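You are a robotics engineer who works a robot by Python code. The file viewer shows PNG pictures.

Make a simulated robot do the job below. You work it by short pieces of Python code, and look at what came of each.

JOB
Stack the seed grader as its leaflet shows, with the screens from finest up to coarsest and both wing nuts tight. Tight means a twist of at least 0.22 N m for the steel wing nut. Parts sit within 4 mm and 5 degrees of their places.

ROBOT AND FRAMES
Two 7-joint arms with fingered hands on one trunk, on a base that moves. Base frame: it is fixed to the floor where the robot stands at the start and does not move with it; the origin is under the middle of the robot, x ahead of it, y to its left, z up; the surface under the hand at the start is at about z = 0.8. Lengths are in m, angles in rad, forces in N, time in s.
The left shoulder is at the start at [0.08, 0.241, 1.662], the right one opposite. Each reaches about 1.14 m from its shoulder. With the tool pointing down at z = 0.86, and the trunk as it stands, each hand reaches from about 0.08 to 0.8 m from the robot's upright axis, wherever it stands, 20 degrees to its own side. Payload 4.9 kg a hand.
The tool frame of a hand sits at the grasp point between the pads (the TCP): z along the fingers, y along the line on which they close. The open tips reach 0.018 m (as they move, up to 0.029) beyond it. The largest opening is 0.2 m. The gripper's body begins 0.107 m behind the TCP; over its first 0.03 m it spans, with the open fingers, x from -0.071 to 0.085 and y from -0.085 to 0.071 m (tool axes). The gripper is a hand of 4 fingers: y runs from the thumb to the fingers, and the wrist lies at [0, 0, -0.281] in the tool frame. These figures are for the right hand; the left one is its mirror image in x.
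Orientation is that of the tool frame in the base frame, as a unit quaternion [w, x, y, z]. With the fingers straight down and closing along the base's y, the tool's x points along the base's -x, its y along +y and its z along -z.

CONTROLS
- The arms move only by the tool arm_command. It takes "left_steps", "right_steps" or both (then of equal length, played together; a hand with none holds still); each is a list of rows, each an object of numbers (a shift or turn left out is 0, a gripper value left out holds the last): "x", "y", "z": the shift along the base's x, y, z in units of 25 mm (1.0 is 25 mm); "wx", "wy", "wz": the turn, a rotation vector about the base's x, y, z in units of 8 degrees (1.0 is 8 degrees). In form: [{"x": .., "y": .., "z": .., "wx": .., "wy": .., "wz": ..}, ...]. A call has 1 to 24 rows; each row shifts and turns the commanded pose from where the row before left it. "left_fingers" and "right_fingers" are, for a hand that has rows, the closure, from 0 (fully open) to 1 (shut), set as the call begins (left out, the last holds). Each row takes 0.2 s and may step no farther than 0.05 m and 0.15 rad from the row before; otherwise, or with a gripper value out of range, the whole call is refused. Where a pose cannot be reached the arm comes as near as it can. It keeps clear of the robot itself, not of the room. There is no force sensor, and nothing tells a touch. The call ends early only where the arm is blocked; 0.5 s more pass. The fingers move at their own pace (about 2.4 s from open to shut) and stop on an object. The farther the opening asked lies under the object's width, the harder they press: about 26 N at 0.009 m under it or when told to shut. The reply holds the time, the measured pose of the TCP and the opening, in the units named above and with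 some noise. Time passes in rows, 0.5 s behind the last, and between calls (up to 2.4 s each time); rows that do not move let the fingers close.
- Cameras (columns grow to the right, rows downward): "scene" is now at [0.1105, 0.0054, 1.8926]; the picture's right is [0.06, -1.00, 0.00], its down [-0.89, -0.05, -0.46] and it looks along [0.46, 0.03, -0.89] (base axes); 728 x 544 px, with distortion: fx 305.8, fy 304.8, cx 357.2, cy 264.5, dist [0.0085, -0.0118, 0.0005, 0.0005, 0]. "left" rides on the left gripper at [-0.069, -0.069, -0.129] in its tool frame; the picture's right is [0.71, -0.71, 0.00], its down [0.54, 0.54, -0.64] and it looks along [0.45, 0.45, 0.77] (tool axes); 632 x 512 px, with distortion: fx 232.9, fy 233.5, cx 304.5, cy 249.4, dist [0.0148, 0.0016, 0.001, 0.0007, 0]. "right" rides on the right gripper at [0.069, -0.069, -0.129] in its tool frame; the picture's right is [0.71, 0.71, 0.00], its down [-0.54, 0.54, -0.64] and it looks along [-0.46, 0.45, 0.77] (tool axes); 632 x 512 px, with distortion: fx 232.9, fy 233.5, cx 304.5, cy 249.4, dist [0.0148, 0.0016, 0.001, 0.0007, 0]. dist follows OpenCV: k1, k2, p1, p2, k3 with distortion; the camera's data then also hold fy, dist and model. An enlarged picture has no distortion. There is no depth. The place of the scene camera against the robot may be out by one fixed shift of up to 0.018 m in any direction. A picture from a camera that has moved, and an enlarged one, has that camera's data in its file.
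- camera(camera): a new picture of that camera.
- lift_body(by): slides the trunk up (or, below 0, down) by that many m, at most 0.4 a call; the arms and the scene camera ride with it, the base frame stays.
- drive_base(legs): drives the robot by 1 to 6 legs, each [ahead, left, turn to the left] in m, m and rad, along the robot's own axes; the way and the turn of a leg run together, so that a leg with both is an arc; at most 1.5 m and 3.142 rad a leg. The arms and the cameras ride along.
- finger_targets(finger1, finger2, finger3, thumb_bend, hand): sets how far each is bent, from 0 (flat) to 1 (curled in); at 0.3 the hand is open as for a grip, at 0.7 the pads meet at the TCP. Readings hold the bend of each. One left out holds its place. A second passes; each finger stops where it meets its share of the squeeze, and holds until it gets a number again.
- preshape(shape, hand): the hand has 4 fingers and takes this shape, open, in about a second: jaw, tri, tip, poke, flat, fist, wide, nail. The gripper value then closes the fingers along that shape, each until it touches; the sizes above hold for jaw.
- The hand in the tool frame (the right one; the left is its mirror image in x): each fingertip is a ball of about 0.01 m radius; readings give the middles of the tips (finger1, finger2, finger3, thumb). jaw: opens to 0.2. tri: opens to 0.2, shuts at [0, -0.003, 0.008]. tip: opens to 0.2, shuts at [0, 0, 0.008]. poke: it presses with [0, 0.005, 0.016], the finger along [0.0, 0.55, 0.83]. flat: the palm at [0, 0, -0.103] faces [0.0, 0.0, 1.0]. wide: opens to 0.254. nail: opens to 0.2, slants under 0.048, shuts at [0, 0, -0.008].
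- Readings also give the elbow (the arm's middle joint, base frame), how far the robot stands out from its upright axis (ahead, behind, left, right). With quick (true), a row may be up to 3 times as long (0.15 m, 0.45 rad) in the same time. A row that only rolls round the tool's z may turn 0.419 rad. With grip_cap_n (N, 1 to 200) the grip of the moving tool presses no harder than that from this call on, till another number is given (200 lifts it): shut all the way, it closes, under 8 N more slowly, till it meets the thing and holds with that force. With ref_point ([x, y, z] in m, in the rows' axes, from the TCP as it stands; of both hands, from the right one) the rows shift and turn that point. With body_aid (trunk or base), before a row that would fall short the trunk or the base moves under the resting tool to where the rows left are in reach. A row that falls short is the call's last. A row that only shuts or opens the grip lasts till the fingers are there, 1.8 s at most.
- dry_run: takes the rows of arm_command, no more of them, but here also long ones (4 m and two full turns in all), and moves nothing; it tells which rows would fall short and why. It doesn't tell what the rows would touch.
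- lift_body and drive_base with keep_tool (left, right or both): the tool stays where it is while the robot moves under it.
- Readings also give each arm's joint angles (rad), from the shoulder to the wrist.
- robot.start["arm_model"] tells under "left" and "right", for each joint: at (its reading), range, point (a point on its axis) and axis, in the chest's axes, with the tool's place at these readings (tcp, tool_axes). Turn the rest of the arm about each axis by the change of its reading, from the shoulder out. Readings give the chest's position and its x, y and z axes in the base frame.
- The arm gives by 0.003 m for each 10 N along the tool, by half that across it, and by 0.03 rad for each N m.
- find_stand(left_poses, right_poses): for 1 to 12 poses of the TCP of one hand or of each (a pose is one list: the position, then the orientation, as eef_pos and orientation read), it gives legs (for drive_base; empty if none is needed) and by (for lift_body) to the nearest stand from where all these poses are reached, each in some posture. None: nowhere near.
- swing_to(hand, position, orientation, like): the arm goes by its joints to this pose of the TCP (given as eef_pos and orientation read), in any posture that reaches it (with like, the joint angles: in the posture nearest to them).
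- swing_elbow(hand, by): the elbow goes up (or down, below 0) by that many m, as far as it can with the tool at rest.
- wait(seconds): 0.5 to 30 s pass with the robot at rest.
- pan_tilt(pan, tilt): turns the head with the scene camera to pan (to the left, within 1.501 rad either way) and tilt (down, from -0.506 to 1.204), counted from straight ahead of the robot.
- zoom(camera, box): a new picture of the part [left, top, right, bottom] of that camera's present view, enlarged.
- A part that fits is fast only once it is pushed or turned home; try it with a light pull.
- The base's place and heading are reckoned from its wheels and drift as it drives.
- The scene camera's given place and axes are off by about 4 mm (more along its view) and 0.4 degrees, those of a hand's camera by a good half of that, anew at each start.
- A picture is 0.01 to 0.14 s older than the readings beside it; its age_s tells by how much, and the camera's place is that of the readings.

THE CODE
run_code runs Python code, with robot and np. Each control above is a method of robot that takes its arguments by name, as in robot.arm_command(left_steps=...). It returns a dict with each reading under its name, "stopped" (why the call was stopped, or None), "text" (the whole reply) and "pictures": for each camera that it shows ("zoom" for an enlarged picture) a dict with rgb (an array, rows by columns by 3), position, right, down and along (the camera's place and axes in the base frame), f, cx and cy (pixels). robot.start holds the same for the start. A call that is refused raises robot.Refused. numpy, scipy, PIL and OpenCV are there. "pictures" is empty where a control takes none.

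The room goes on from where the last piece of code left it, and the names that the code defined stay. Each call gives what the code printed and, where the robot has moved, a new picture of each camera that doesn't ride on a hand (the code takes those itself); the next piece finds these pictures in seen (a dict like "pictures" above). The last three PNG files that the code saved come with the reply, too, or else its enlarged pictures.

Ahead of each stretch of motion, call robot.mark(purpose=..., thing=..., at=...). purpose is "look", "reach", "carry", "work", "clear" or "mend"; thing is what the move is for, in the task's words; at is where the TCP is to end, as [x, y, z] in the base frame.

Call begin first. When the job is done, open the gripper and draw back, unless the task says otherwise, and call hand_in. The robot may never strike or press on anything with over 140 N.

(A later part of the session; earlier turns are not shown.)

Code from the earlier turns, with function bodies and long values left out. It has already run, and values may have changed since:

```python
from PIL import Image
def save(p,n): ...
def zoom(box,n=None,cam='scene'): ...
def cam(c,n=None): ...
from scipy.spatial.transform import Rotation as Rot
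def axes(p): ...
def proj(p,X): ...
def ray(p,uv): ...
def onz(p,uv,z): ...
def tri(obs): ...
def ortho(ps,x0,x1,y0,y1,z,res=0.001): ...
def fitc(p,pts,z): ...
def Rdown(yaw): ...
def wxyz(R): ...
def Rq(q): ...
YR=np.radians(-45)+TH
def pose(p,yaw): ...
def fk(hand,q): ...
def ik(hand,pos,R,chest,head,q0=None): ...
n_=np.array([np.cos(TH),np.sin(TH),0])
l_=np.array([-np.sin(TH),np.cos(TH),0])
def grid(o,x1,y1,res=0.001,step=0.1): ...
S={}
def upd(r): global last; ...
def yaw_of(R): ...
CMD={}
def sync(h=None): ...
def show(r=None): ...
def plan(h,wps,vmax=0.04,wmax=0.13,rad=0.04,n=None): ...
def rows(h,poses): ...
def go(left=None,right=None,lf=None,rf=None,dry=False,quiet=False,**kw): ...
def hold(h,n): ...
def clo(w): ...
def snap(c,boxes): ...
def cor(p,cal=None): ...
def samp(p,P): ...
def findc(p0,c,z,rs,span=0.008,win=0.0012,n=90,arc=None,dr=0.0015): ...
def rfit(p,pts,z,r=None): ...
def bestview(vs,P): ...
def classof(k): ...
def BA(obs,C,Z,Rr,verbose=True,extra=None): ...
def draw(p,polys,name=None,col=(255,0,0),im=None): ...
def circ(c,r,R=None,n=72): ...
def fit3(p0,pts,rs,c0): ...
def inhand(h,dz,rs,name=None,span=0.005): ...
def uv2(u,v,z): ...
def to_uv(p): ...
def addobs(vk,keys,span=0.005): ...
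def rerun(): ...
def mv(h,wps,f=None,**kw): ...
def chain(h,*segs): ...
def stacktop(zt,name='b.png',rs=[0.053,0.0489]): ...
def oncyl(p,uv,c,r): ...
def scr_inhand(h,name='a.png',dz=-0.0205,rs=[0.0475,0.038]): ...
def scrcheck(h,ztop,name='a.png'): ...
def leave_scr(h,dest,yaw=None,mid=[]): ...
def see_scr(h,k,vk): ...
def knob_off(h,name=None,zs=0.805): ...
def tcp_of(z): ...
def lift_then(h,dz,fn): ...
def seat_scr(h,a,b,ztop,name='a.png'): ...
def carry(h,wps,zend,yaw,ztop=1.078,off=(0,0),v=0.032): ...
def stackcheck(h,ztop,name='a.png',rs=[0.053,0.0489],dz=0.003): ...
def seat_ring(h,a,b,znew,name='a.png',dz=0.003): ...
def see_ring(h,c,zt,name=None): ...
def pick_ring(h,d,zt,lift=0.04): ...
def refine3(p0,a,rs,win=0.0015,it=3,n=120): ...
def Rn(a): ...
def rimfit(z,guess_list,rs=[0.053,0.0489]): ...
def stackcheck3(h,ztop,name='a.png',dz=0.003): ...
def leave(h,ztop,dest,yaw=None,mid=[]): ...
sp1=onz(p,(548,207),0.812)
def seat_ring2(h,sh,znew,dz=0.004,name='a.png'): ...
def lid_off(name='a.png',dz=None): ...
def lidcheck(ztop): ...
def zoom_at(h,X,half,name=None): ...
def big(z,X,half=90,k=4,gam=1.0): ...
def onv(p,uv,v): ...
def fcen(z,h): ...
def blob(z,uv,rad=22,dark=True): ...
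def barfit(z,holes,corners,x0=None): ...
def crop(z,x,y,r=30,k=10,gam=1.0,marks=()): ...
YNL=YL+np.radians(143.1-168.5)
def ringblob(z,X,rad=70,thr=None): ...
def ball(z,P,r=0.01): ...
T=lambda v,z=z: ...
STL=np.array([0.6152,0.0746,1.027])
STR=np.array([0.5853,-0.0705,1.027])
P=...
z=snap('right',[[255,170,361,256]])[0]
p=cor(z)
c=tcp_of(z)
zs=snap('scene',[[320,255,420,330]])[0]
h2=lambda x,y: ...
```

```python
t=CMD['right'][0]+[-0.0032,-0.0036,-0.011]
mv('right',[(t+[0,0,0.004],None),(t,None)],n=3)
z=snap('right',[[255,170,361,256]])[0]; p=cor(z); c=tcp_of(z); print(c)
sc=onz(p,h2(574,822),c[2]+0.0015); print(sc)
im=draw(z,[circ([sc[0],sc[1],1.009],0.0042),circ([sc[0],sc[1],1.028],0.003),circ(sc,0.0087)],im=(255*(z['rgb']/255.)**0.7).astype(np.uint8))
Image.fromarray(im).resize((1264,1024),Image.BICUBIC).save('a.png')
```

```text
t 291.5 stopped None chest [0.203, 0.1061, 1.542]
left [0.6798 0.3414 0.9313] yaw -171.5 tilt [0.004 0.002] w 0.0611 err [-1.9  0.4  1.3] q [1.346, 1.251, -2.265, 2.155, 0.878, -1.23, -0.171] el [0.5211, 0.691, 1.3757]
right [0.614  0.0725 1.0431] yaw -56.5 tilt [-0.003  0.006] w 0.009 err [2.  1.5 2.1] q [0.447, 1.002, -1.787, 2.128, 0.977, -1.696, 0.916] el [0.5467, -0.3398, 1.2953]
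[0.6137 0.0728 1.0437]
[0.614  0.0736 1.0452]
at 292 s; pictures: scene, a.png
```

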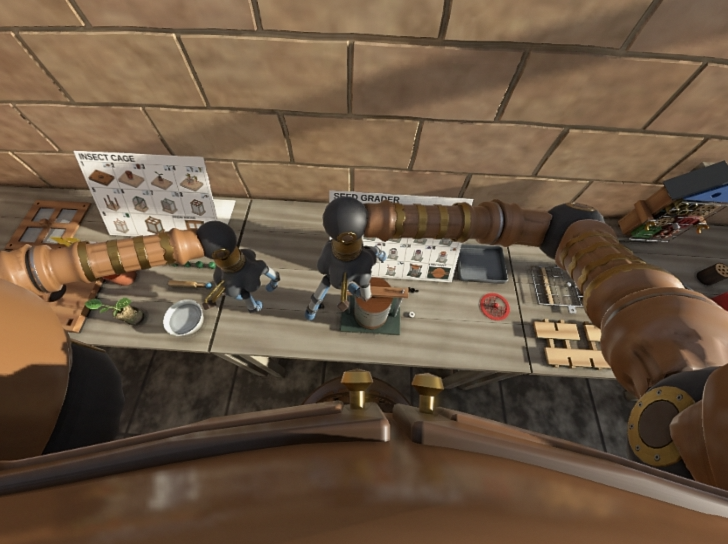

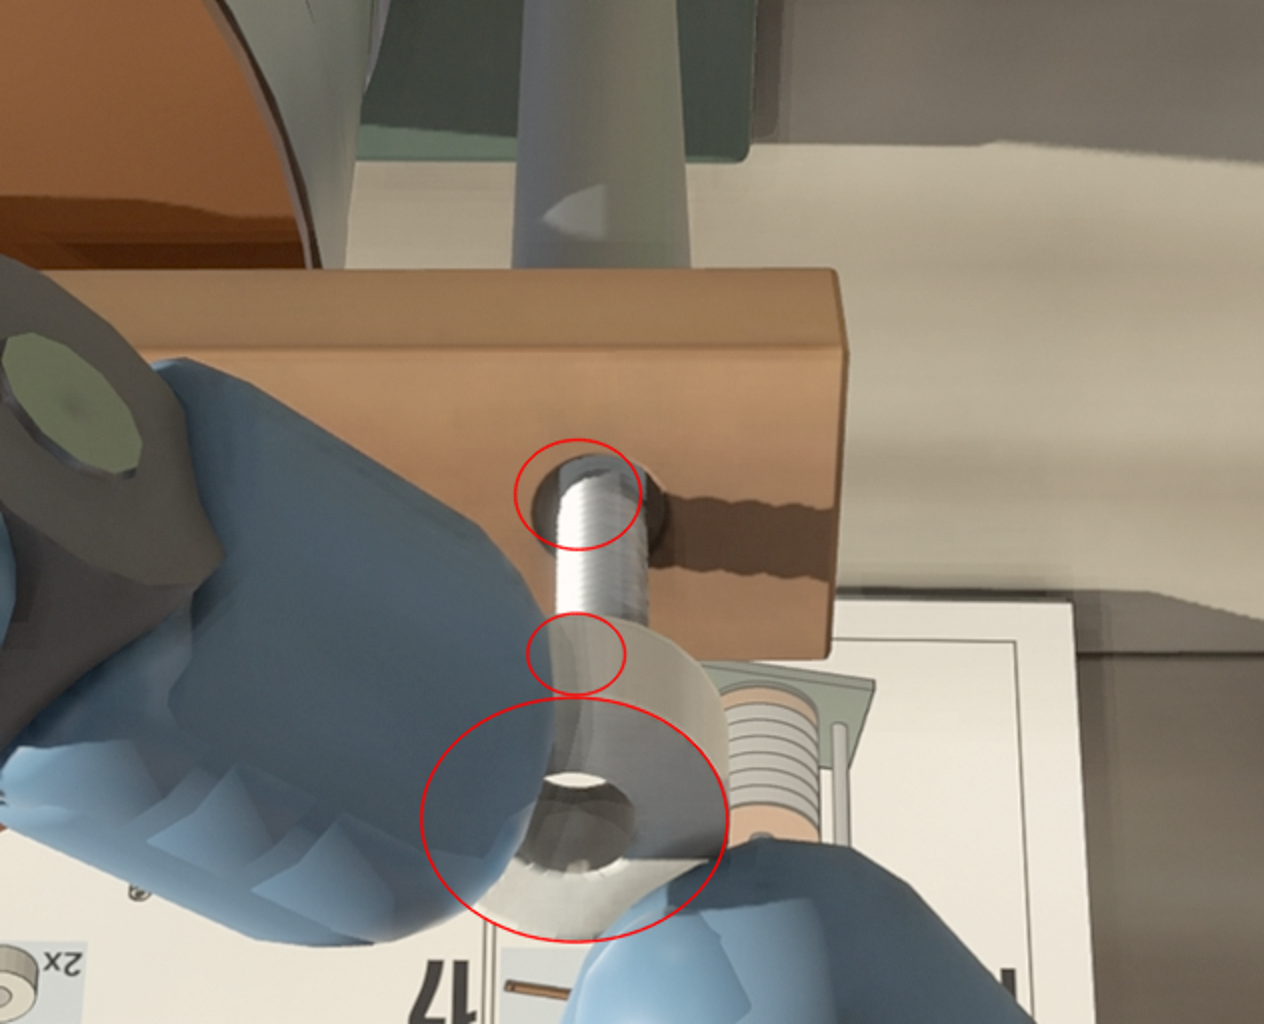

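```python
def barz(p,near,far):
    zs=np.arange(1.0,1.02,0.0001); e=[abs(np.linalg.norm(onz(p,near,z_)-onz(p,far,z_))-0.024) for z_ in zs]; return zs[np.argmin(e)]
zb_=barz(p,h2(846,347),h2(831,659)); H=onz(p,h2(601,514),1.009); print(zb_,H,np.round((H-sc)*1000,1))
t=CMD['right'][0]+np.r_[(H-sc)[:2],-0.005]
mv('right',[(t,None)],n=2,extra=1)
def sp_view(uvtop,dz=0.0015,box=[255,170,361,256],hand='right'):
    z=snap(hand,[box])[0]; p=cor(z); c=tcp_of(z); sc=onz(p,uvtop,c[2]+dz); print('TCP',c,'spacer',sc)
    im=draw(z,[circ([sc[0],sc[1],1.009],0.0042),circ([sc[0],sc[1],1.009],0.003),circ(sc,0.0087)],im=(255*(z['rgb']/255.)**0.7).astype(np.uint8))
    Image.fromarray(im).resize((1264,1024),Image.BICUBIC).save('a.png'); return z,p,sc
z,p,sc=sp_view(h2(574,822))
```

```text
1.009599999999999 [0.6158 0.0748 1.009 ] [  1.8   1.2 -36.2]
t 292.3 stopped None chest [0.2031, 0.1062, 1.5419]
left [0.6799 0.3414 0.9312] yaw -171.5 tilt [0.004 0.002] w 0.0611 err [-1.8  0.4  1.2] q [1.346, 1.251, -2.265, 2.155, 0.878, -1.23, -0.171] el [0.5211, 0.691, 1.3757]
right [0.6162 0.0727 1.037 ] yaw -56.3 tilt [-0.003  0.006] w 0.009 err [2.4 0.5 1. ] q [0.449, 0.997, -1.794, 2.115, 0.97, -1.688, 0.908] el [0.5481, -0.3401, 1.2911]
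TCP [0.6151 0.0717 1.0384] spacer [0.6154 0.0725 1.0399]
at 292 s; pictures: scene, a.png
```

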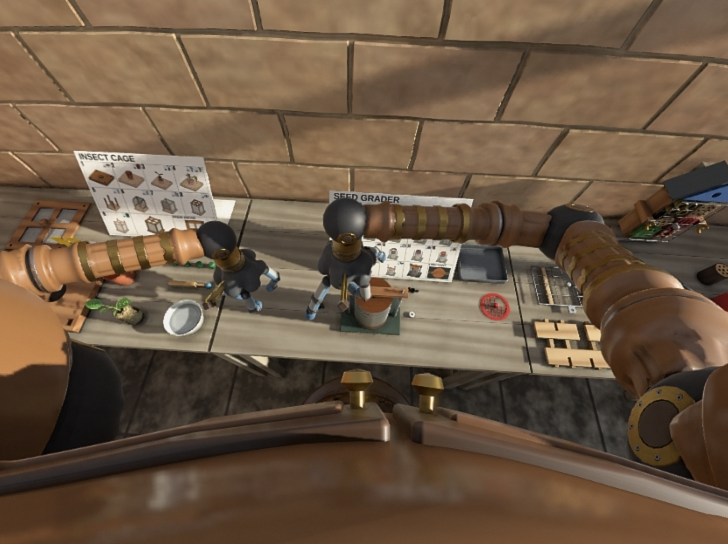

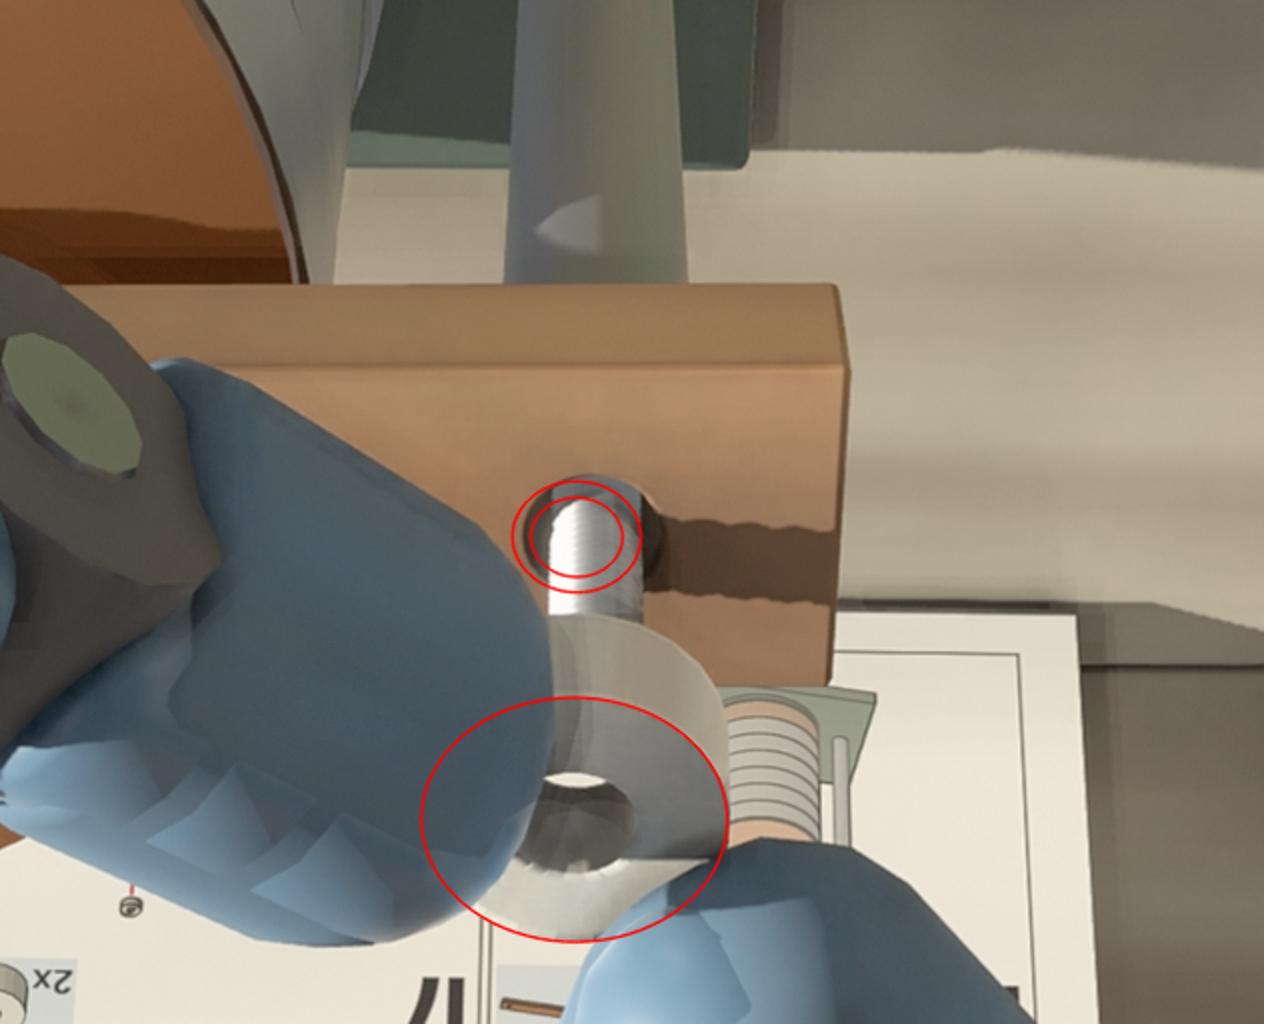

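```python
t=CMD['right'][0]+0.0012*l_+[0,0,-0.0015]
mv('right',[(t,None)],n=2,extra=1)
z,p,sc=sp_view(h2(574,822))
```

```text
t 293.3 stopped None chest [0.203, 0.1062, 1.542]
left [0.6798 0.3414 0.9312] yaw -171.5 tilt [0.004 0.002] w 0.0611 err [-1.9  0.4  1.2] q [1.346, 1.251, -2.265, 2.155, 0.878, -1.23, -0.171] el [0.5211, 0.691, 1.3757]
right [0.6158 0.0739 1.0342] yaw -56.3 tilt [-0.003  0.006] w 0.009 err [ 1.7  0.5 -0.3] q [0.445, 0.995, -1.796, 2.112, 0.967, -1.686, 0.909] el [0.545, -0.3385, 1.2893]
TCP [0.6141 0.0745 1.0346] spacer [0.6145 0.0753 1.0361]
at 293 s; pictures: scene, a.png
```

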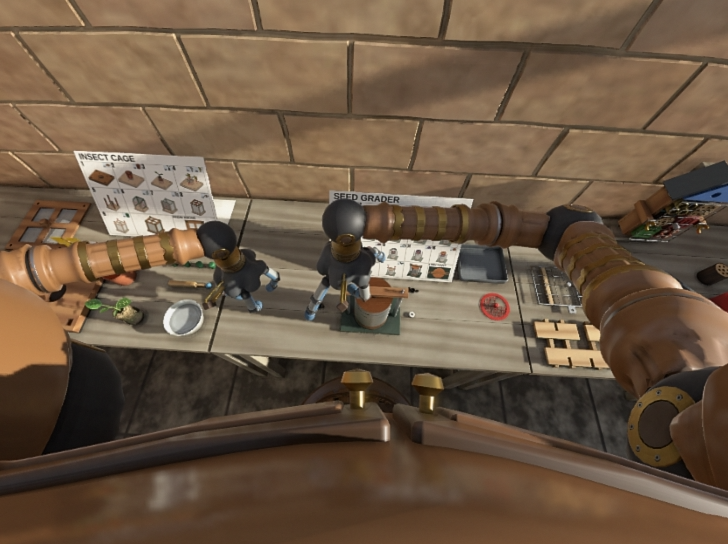

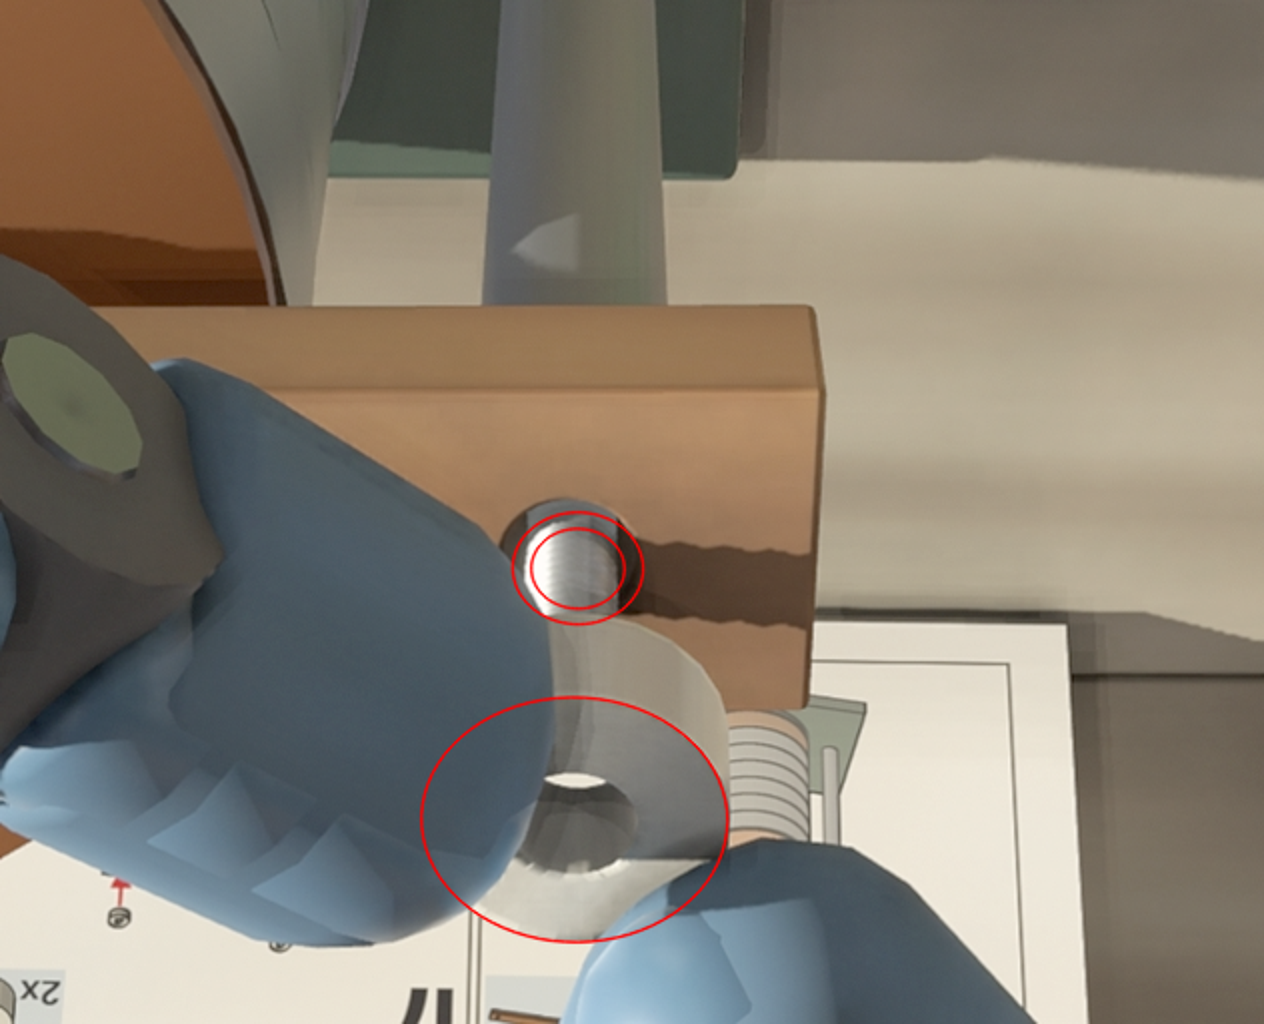

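```python
t=CMD['right'][0].copy()
mv('right',[(t+[0,0,-0.008],None),(t+[0,0,-0.017],None)],vmax=0.004)
z,p,sc=sp_view(h2(574,822))
```

```text
t 294.8 stopped None chest [0.2025, 0.1056, 1.5414]
left [0.6798 0.3414 0.9313] yaw -171.5 tilt [0.004 0.002] w 0.0611 err [-1.9  0.4  1.3] q [1.346, 1.253, -2.264, 2.157, 0.878, -1.232, -0.171] el [0.5211, 0.691, 1.3757]
right [0.6166 0.0739 1.0196] yaw -56.3 tilt [-0.003  0.006] w 0.0092 err [2.5 0.5 2.1] q [0.447, 0.991, -1.824, 2.089, 0.949, -1.655, 0.902] el [0.5462, -0.3376, 1.2884]
TCP [0.6139 0.0744 1.0186] spacer [0.6143 0.0752 1.0201]
at 295 s; pictures: scene, a.png
```

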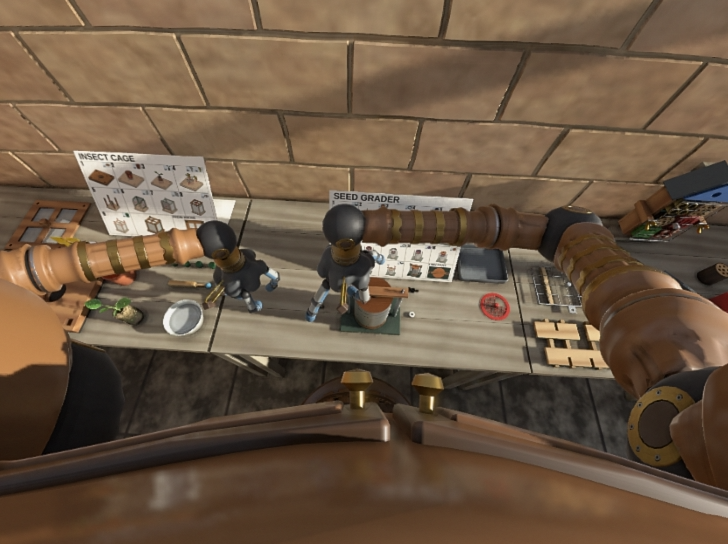

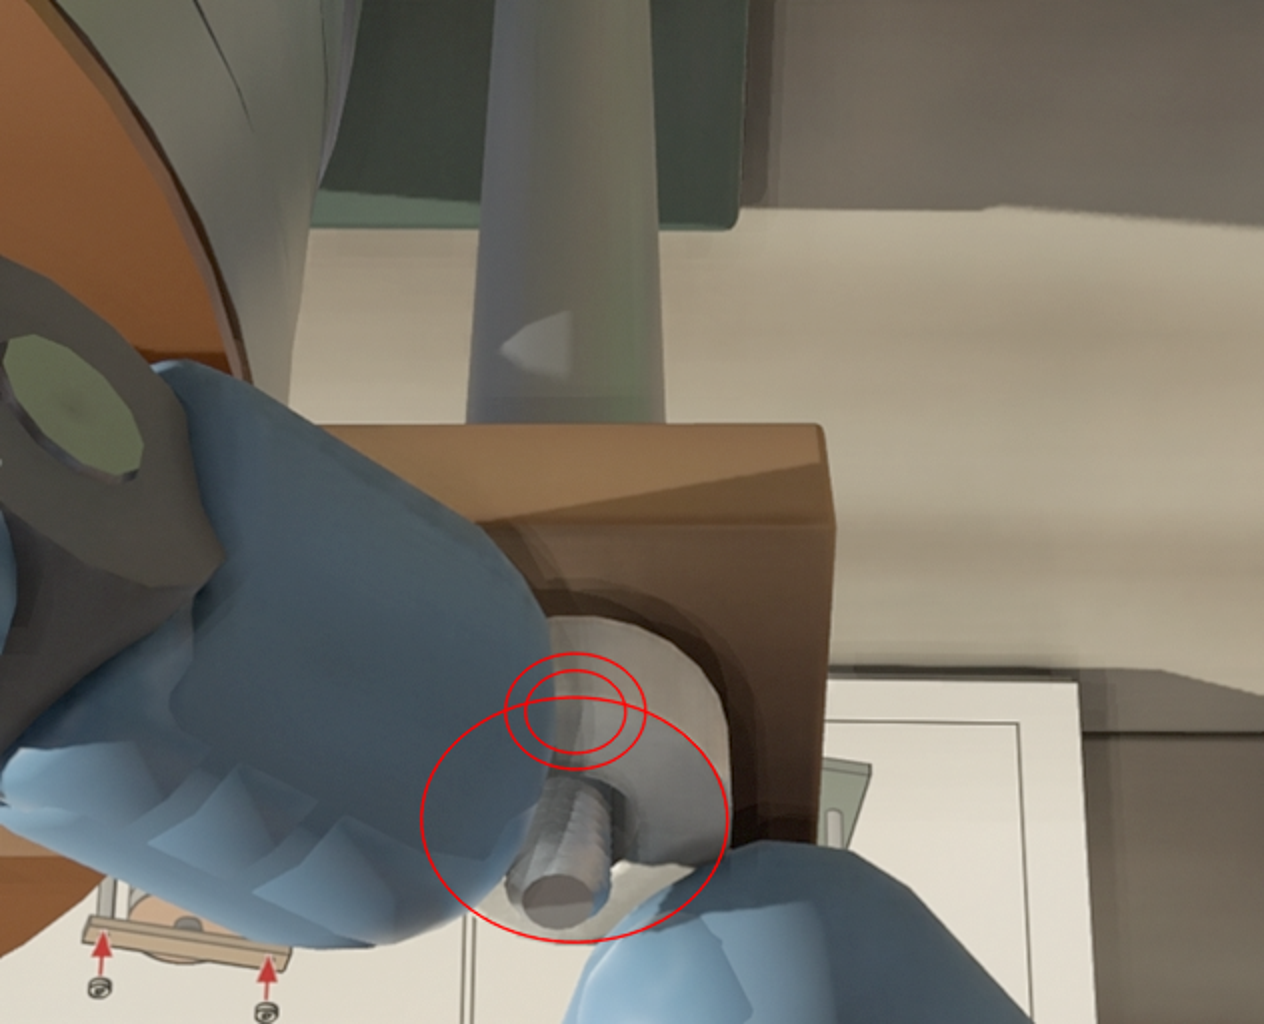

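```python
t=CMD['right'][0]+[0,0,-0.002]
robot.mark(purpose='clear',thing='first spacer',at=[0.615,0.075,1.07])
go(right=[(t,CMD['right'][1])]*4,rf=clo(0.037),quiet=True); print(S['right']['tips'],S['right']['w'])
z=snap('right',[[255,170,361,256]])[0]; save(z,'a.png')
Rrake=Rot.from_rotvec(-np.radians(5)*n_)*Rdown(YR-np.pi/4)
tipv=Rrake.apply([0.146,0,-0.013]); print(to_uv(tipv),tipv[2],Rrake.apply([-0.146,0,-0.013])[2])
us1,vs1=to_uv(sp1)
Prake=chain('right',([((t[0],t[1],1.058),None),(uv2(0.587,0.15,1.072),None),(uv2(0.59,-0.10,1.072),YR-0.5),(uv2(us1,vs1-0.004,1.04)-tipv,Rrake),(uv2(us1,vs1,0.845)-tipv,None)],{}))
print(len(Prake),Prake[-1][0])
```

```text
[[ 0.1441 -0.0002 -0.0105]
 [ 0.0003  0.0273 -0.0078]
 [-0.1433  0.0003 -0.0107]
 [ 0.     -0.028  -0.0088]] 0.0358
[-0.      0.1466] 0.00022579263403459888 0.02567526951635079
17 [ 0.5498 -0.2725  0.8448]
at 296 s; pictures: scene, a.png
```

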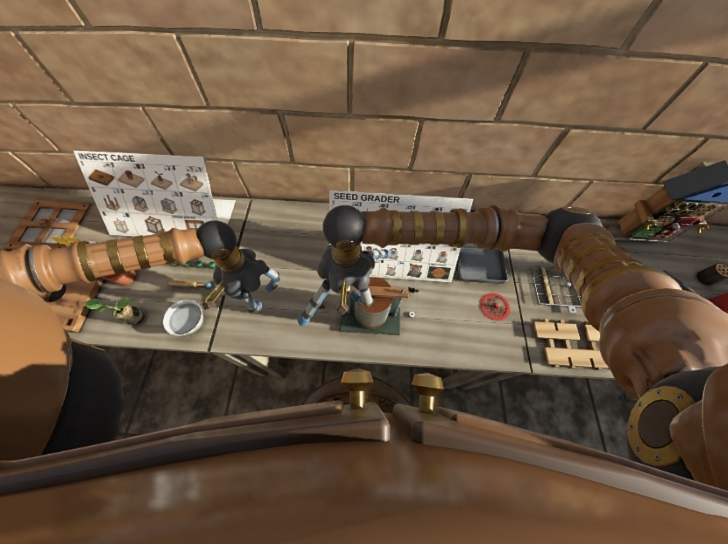

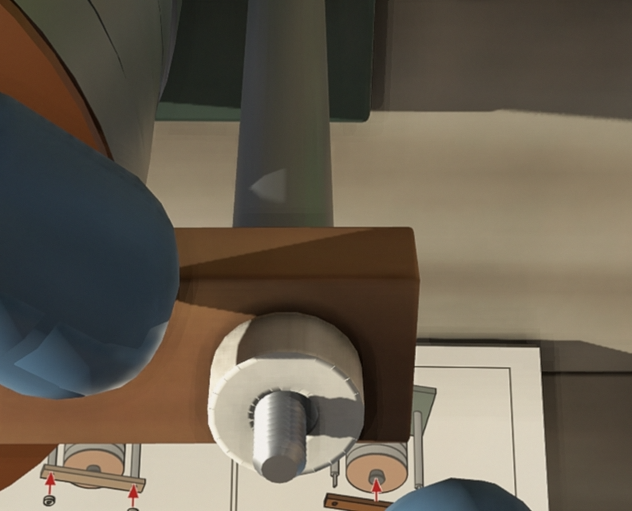

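```python
robot.mark(purpose='reach',thing='second spacer, to slide it clear of the post',at=[float(a) for a in uv2(us1,vs1+0.022,0.812)-tipv])
go(right=Prake); print(S['right']['tips'])
zs=snap('scene',[[365,280,465,355]])[0]
tip=S['right']['p']+S['right']['R'].apply(S['right']['tips'][0]); print(tip,to_uv(tip))
draw(zs,[ball(zs,tip),circ([sp1[0],sp1[1],0.809],0.009)],'a.png'); p=cam('right','b.png')
```

```text
t 300.3 stopped None chest [0.1999, 0.1039, 1.5418]
left [0.6796 0.3413 0.9331] yaw -171.5 tilt [0.004 0.002] w 0.0611 err [-2.1  0.3  3.1] q [1.346, 1.253, -2.264, 2.154, 0.881, -1.23, -0.175] el [0.5211, 0.691, 1.3757]
right [ 0.5516 -0.2723  0.8467] yaw -101.4 tilt [-0.021 -0.079] w 0.0362 err [1.8 0.2 1.9] q [1.374, 0.974, -2.29, 1.993, 0.654, -1.37, 0.984] el [0.2554, -0.4997, 1.2688]
[[ 0.1463 -0.0001 -0.0125]
 [ 0.0003  0.0273 -0.0078]
 [-0.1436  0.0001 -0.0106]
 [ 0.     -0.028  -0.0088]]
[ 0.5805 -0.1283  0.8472] [ 0.5944 -0.01  ]
at 300 s; pictures: scene, a.png, b.png
```

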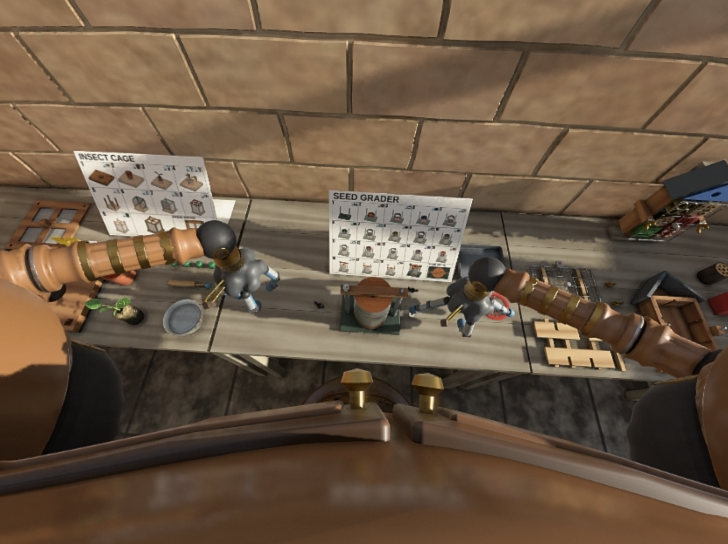

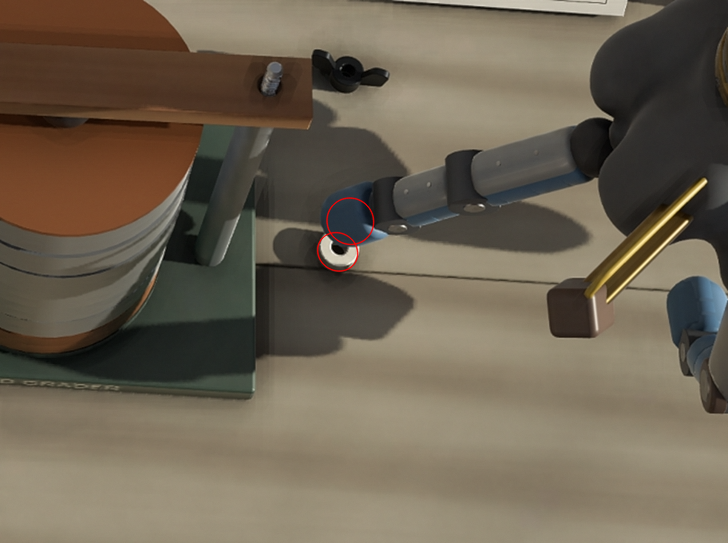

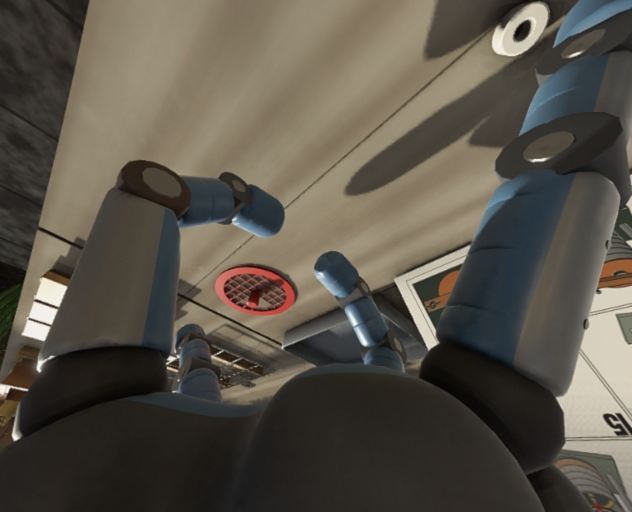

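```python
robot.mark(purpose='work',thing='second spacer: slide it clear of the post',at=[float(a) for a in uv2(us1,-0.04,0.812)-tipv])
u_=us1-0.001
P=chain('right',([(uv2(u_,0.009,0.832)-tipv,None),(uv2(u_,0.0095,0.8115)-tipv,None)],dict(vmax=0.009)),([(uv2(u_,-0.038,0.8115)-tipv,None)],dict(vmax=0.008)),([(uv2(u_,-0.036,0.84)-tipv,None)],dict(vmax=0.015)))
go(right=P)
zs=snap('scene',[[365,280,465,355]])[0]; save(zs,'a.png'); p=cam('right','b.png')
```

```text
t 304.0 stopped None chest [0.1998, 0.1037, 1.5422]
left [0.6796 0.3412 0.9332] yaw -171.5 tilt [0.004 0.002] w 0.0611 err [-2.1  0.2  3.2] q [1.346, 1.253, -2.264, 2.152, 0.881, -1.229, -0.175] el [0.5211, 0.691, 1.3757]
right [ 0.5442 -0.2965  0.841 ] yaw -101.4 tilt [-0.021 -0.079] w 0.0362 err [0.4 0.4 1.2] q [1.401, 1.005, -2.304, 1.977, 0.67, -1.325, 0.955] el [0.2466, -0.5107, 1.2783]
at 304 s; pictures: scene, a.png, b.png
```

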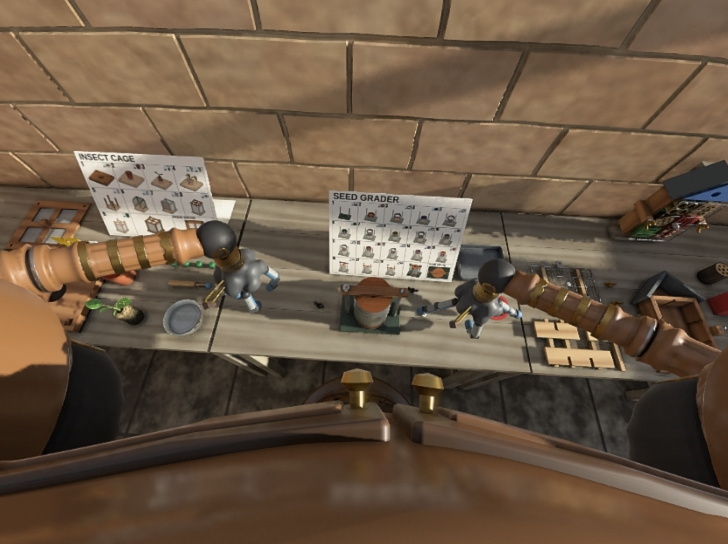

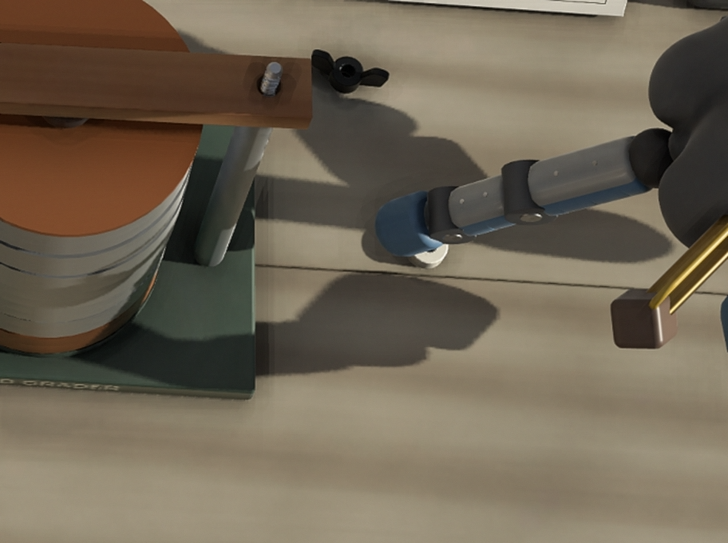

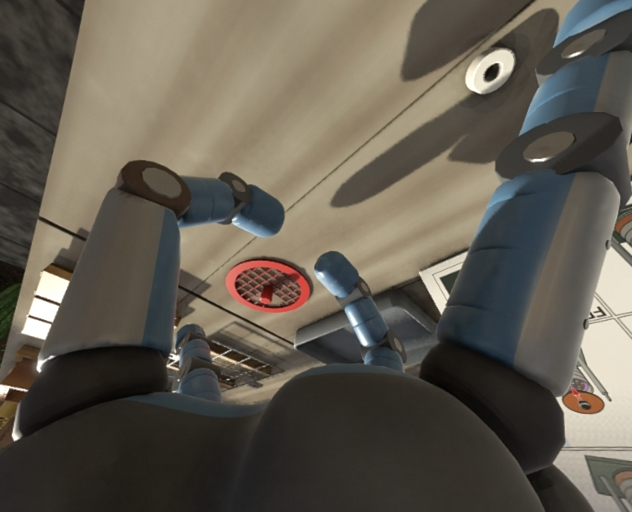

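```python
p['cam']='right'; X=onz(cor(p),(493,71),0.809); print(X,to_uv(X))
us,vs=to_uv(X)
robot.mark(purpose='reach',thing='second spacer',at=[float(X[0]),float(X[1]),0.805])
P=chain('right',([(uv2(us,-0.135,0.845),YR-0.2),(uv2(us,vs-0.02,0.84),YR),(uv2(us-0.001,vs-0.001,0.83),None)],dict(vmax=0.025)))
go(right=P)
z=snap('right',[[235,150,375,290]])[0]; X,q=ringblob(z,X); print(X,q,np.round((X-fcen(z,'right'))*1000,1))
T=lambda v,z=z:fcen(z,'right')+S['right']['R'].apply(v)
draw(z,[circ(X,0.0089)],'a.png'); zs=snap('scene',[[365,240,495,360]])[0]; save(zs,'b.png')
```

```text
[ 0.5746 -0.1693  0.809 ] [ 0.5968 -0.0513]
t 306.1 stopped None chest [0.2016, 0.105, 1.5429]
left [0.6797 0.3417 0.933 ] yaw -171.5 tilt [0.004 0.002] w 0.0611 err [-2.   0.7  3. ] q [1.347, 1.253, -2.264, 2.154, 0.88, -1.229, -0.173] el [0.5211, 0.691, 1.3757]
right [ 0.573  -0.1673  0.8309] yaw -56.5 tilt [-0.007 -0.001] w 0.0362 err [-0.5  2.8  0.9] q [1.052, 1.025, -2.323, 1.953, 0.731, -1.218, 0.496] el [0.3699, -0.4883, 1.2881]
[ 0.5765 -0.1703  0.809 ] 0.788135593220339 [  2.5  -2.3 -22.8]
at 306 s; pictures: scene, a.png, b.png
```

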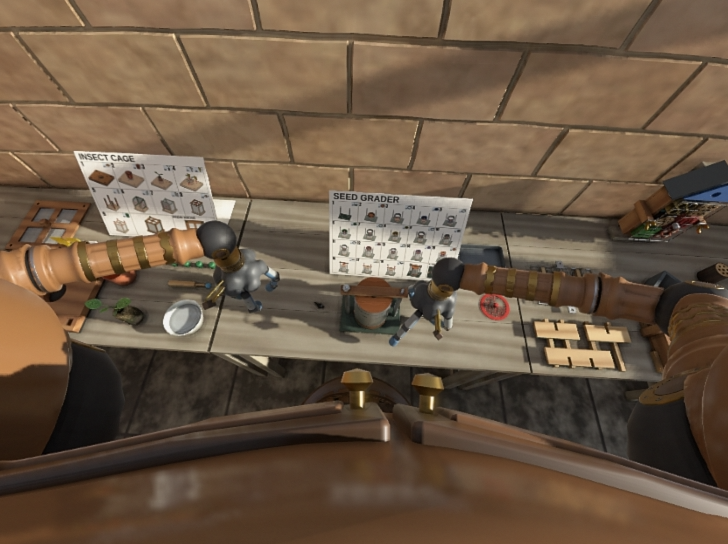

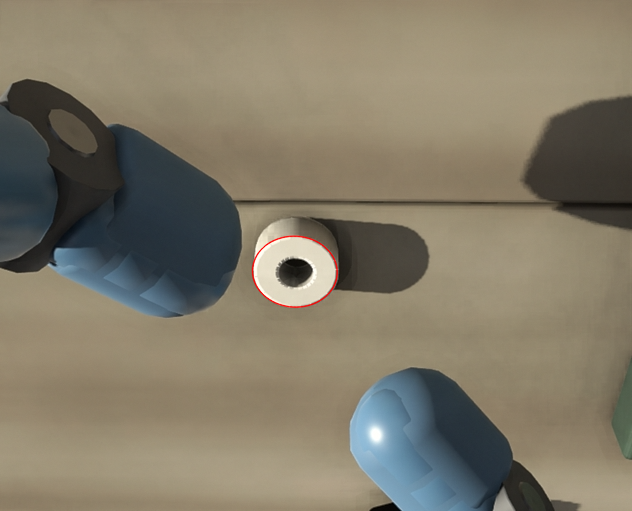

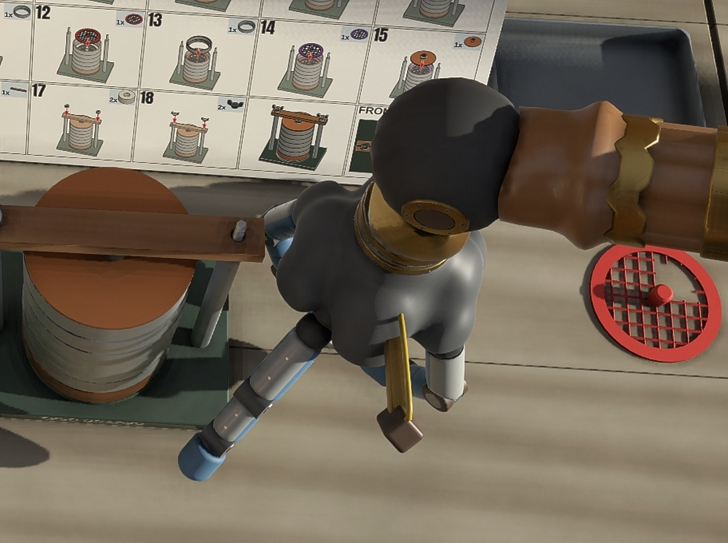

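```python
t=CMD['right'][0]+[0.0025,-0.0023,0]
mv('right',[((t[0],t[1],0.815),None),((t[0],t[1],0.8025),None)],vmax=0.007)
z=snap('right',[[235,150,375,290]])[0]; save(z,'b.png'); X2,q=ringblob(z,X); print(np.round((X2-fcen(z,'right'))*1000,1),q)
assert np.abs((X2-fcen(z,'right'))[:2]).max()<0.003 and S['right']['p'][2]<0.8075
robot.mark(purpose='carry',thing='second spacer',at=[0.585,-0.0705,1.017])
go(right=hold('right',5),rf=1.0,grip_cap_n=5); print(S['right']['tips'])
t=CMD['right'][0].copy(); R0=CMD['right'][1]
go(right=[(t+[0,0,k*0.008],R0) for k in(0.7,1.5,2.5,3.5,4.3)]); print(S['right']['tips'])
z=snap('right',[[235,150,375,290]])[0]; save(z,'a.png')
```

```text
t 307.6 stopped None chest [0.2014, 0.1048, 1.5429]
left [0.6796 0.3415 0.933 ] yaw -171.5 tilt [0.004 0.002] w 0.0611 err [-2.1  0.5  3. ] q [1.347, 1.253, -2.264, 2.154, 0.88, -1.229, -0.175] el [0.5211, 0.691, 1.3757]
right [ 0.5779 -0.172   0.8039] yaw -56.5 tilt [-0.004  0.   ] w 0.0362 err [1.9 0.4 1.4] q [1.044, 0.995, -2.334, 1.876, 0.719, -1.173, 0.469] el [0.3715, -0.4791, 1.2744]
[-1.8  0.9  4.7] 0.7758620689655172
t 309.9 stopped None chest [0.2006, 0.1045, 1.542]
left [0.6795 0.3417 0.933 ] yaw -171.5 tilt [0.004 0.002] w 0.0611 err [-2.2  0.7  3. ] q [1.346, 1.251, -2.264, 2.152, 0.88, -1.229, -0.175] el [0.5211, 0.691, 1.3757]
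right [ 0.5784 -0.1711  0.8058] yaw -56.7 tilt [-0.004 -0.003] w 0.0113 err [2.4 1.3 3.3] q [1.042, 0.995, -2.332, 1.883, 0.717, -1.178, 0.473] el [0.3744, -0.4797, 1.2748]
[[ 0.1314  0.0003 -0.0018]
 [ 0.0003  0.0152 -0.0077]
 [-0.1321 -0.0006 -0.0024]
 [ 0.0005 -0.0157 -0.0074]]
t 311.3 stopped None chest [0.2011, 0.1042, 1.5419]
left [0.6797 0.3416 0.9331] yaw -171.5 tilt [0.004 0.002] w 0.0611 err [-2.   0.6  3.1] q [1.347, 1.253, -2.264, 2.154, 0.88, -1.229, -0.175] el [0.5211, 0.691, 1.3757]
right [ 0.5762 -0.1723  0.8389] yaw -56.5 tilt [-0.006  0.001] w 0.0092 err [0.2 0.1 2. ] q [1.058, 1.033, -2.309, 1.963, 0.744, -1.225, 0.487] el [0.37, -0.4885, 1.2889]
[[ 0.1215  0.0001  0.004 ]
 [-0.0001  0.0149 -0.0077]
 [-0.1271  0.      0.0015]
 [ 0.0005 -0.0157 -0.0074]]
at 311 s; pictures: scene, b.png, a.png
```

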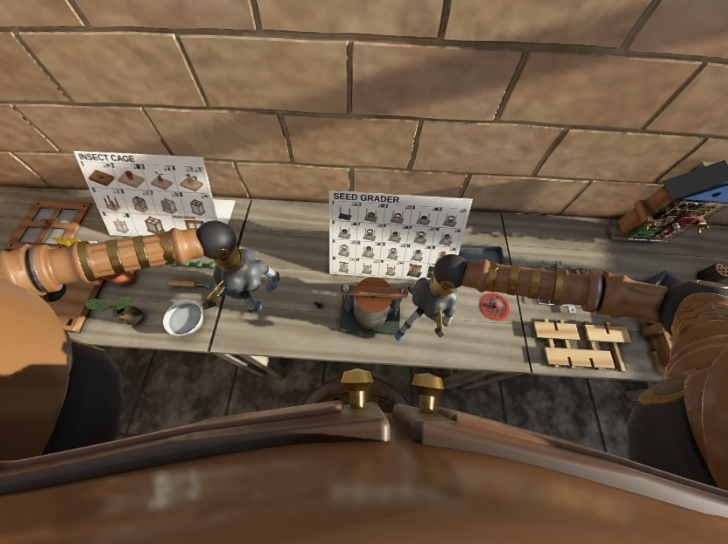

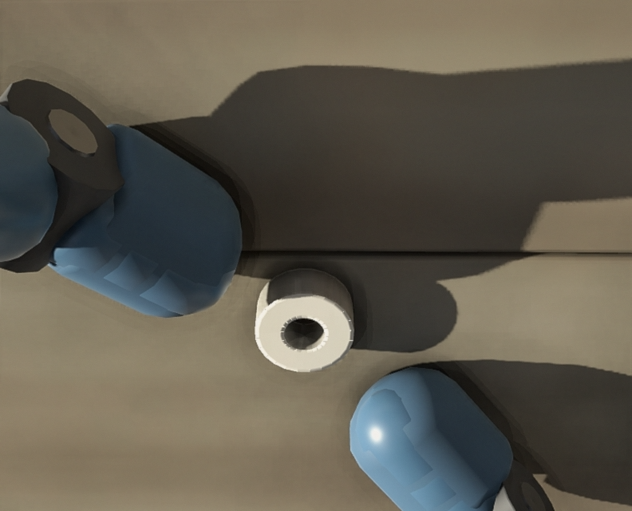

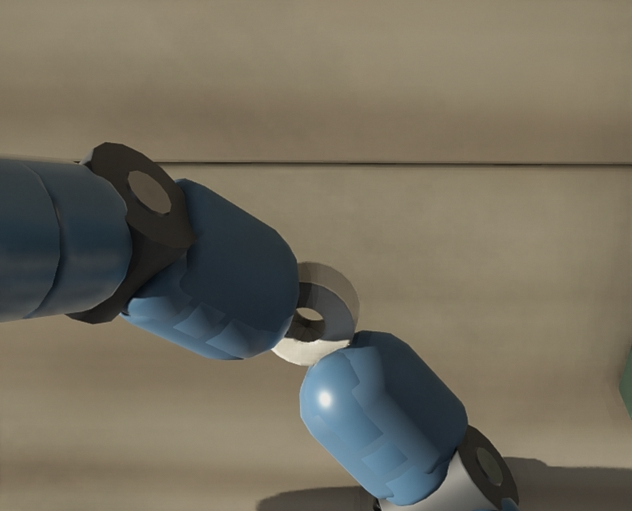

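```python
pR=chain('right',([(uv2(us-0.004,vs-0.012,0.90),None),(uv2(0.59,-0.062,1.03),None),(uv2(0.588,-0.02,1.062),None),((STR[0]-0.0015,STR[1]-0.001,1.05),None)],dict(vmax=0.026)))
NL=np.array([0.6497,0.1638,0.81]); unl,vnl=to_uv(NL)
pL=plan('left',[(uv2(unl,0.35,0.865),YNL),(uv2(unl,vnl+0.002,0.855),None)],vmax=0.02)
go(pL,pR,lf=clo(0.045)); print(S['right']['tips'])
z=snap('right',[[255,170,361,256]])[0]; p=cor(z); c=tcp_of(z); print(c)
Image.fromarray((255*(z['rgb']/255.)**0.7).astype(np.uint8)).resize((1264,1024),Image.BICUBIC).save('a.png')
zl=zoom_at('left',NL,53); Image.fromarray((255*(zl['rgb']/255.)**0.6).astype(np.uint8)).resize((1264,1024),Image.BICUBIC).save('b.png')
```

```text
t 314.5 stopped None chest [0.2013, 0.1036, 1.5442]
left [0.6477 0.1645 0.8548] yaw -171.5 tilt [0.004 0.002] w 0.0456 err [-2.4 -1.3 -0.2] q [1.031, 0.932, -2.232, 1.981, 0.698, -1.356, 0.056] el [0.5773, 0.5572, 1.2587]
right [ 0.5865 -0.0702  1.0516] yaw -56.7 tilt [-0.007 -0.001] w 0.0096 err [2.7 1.3 1.6] q [0.815, 1.147, -1.962, 2.32, 1.005, -1.597, 0.798] el [0.4702, -0.4687, 1.3477]
[[ 0.1205 -0.0003  0.0043]
 [ 0.      0.0144 -0.0075]
 [-0.1271  0.      0.0015]
 [ 0.0005 -0.0157 -0.0074]]
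[ 0.5854 -0.0682  1.0522]
at 314 s; pictures: scene, a.png, b.png
```

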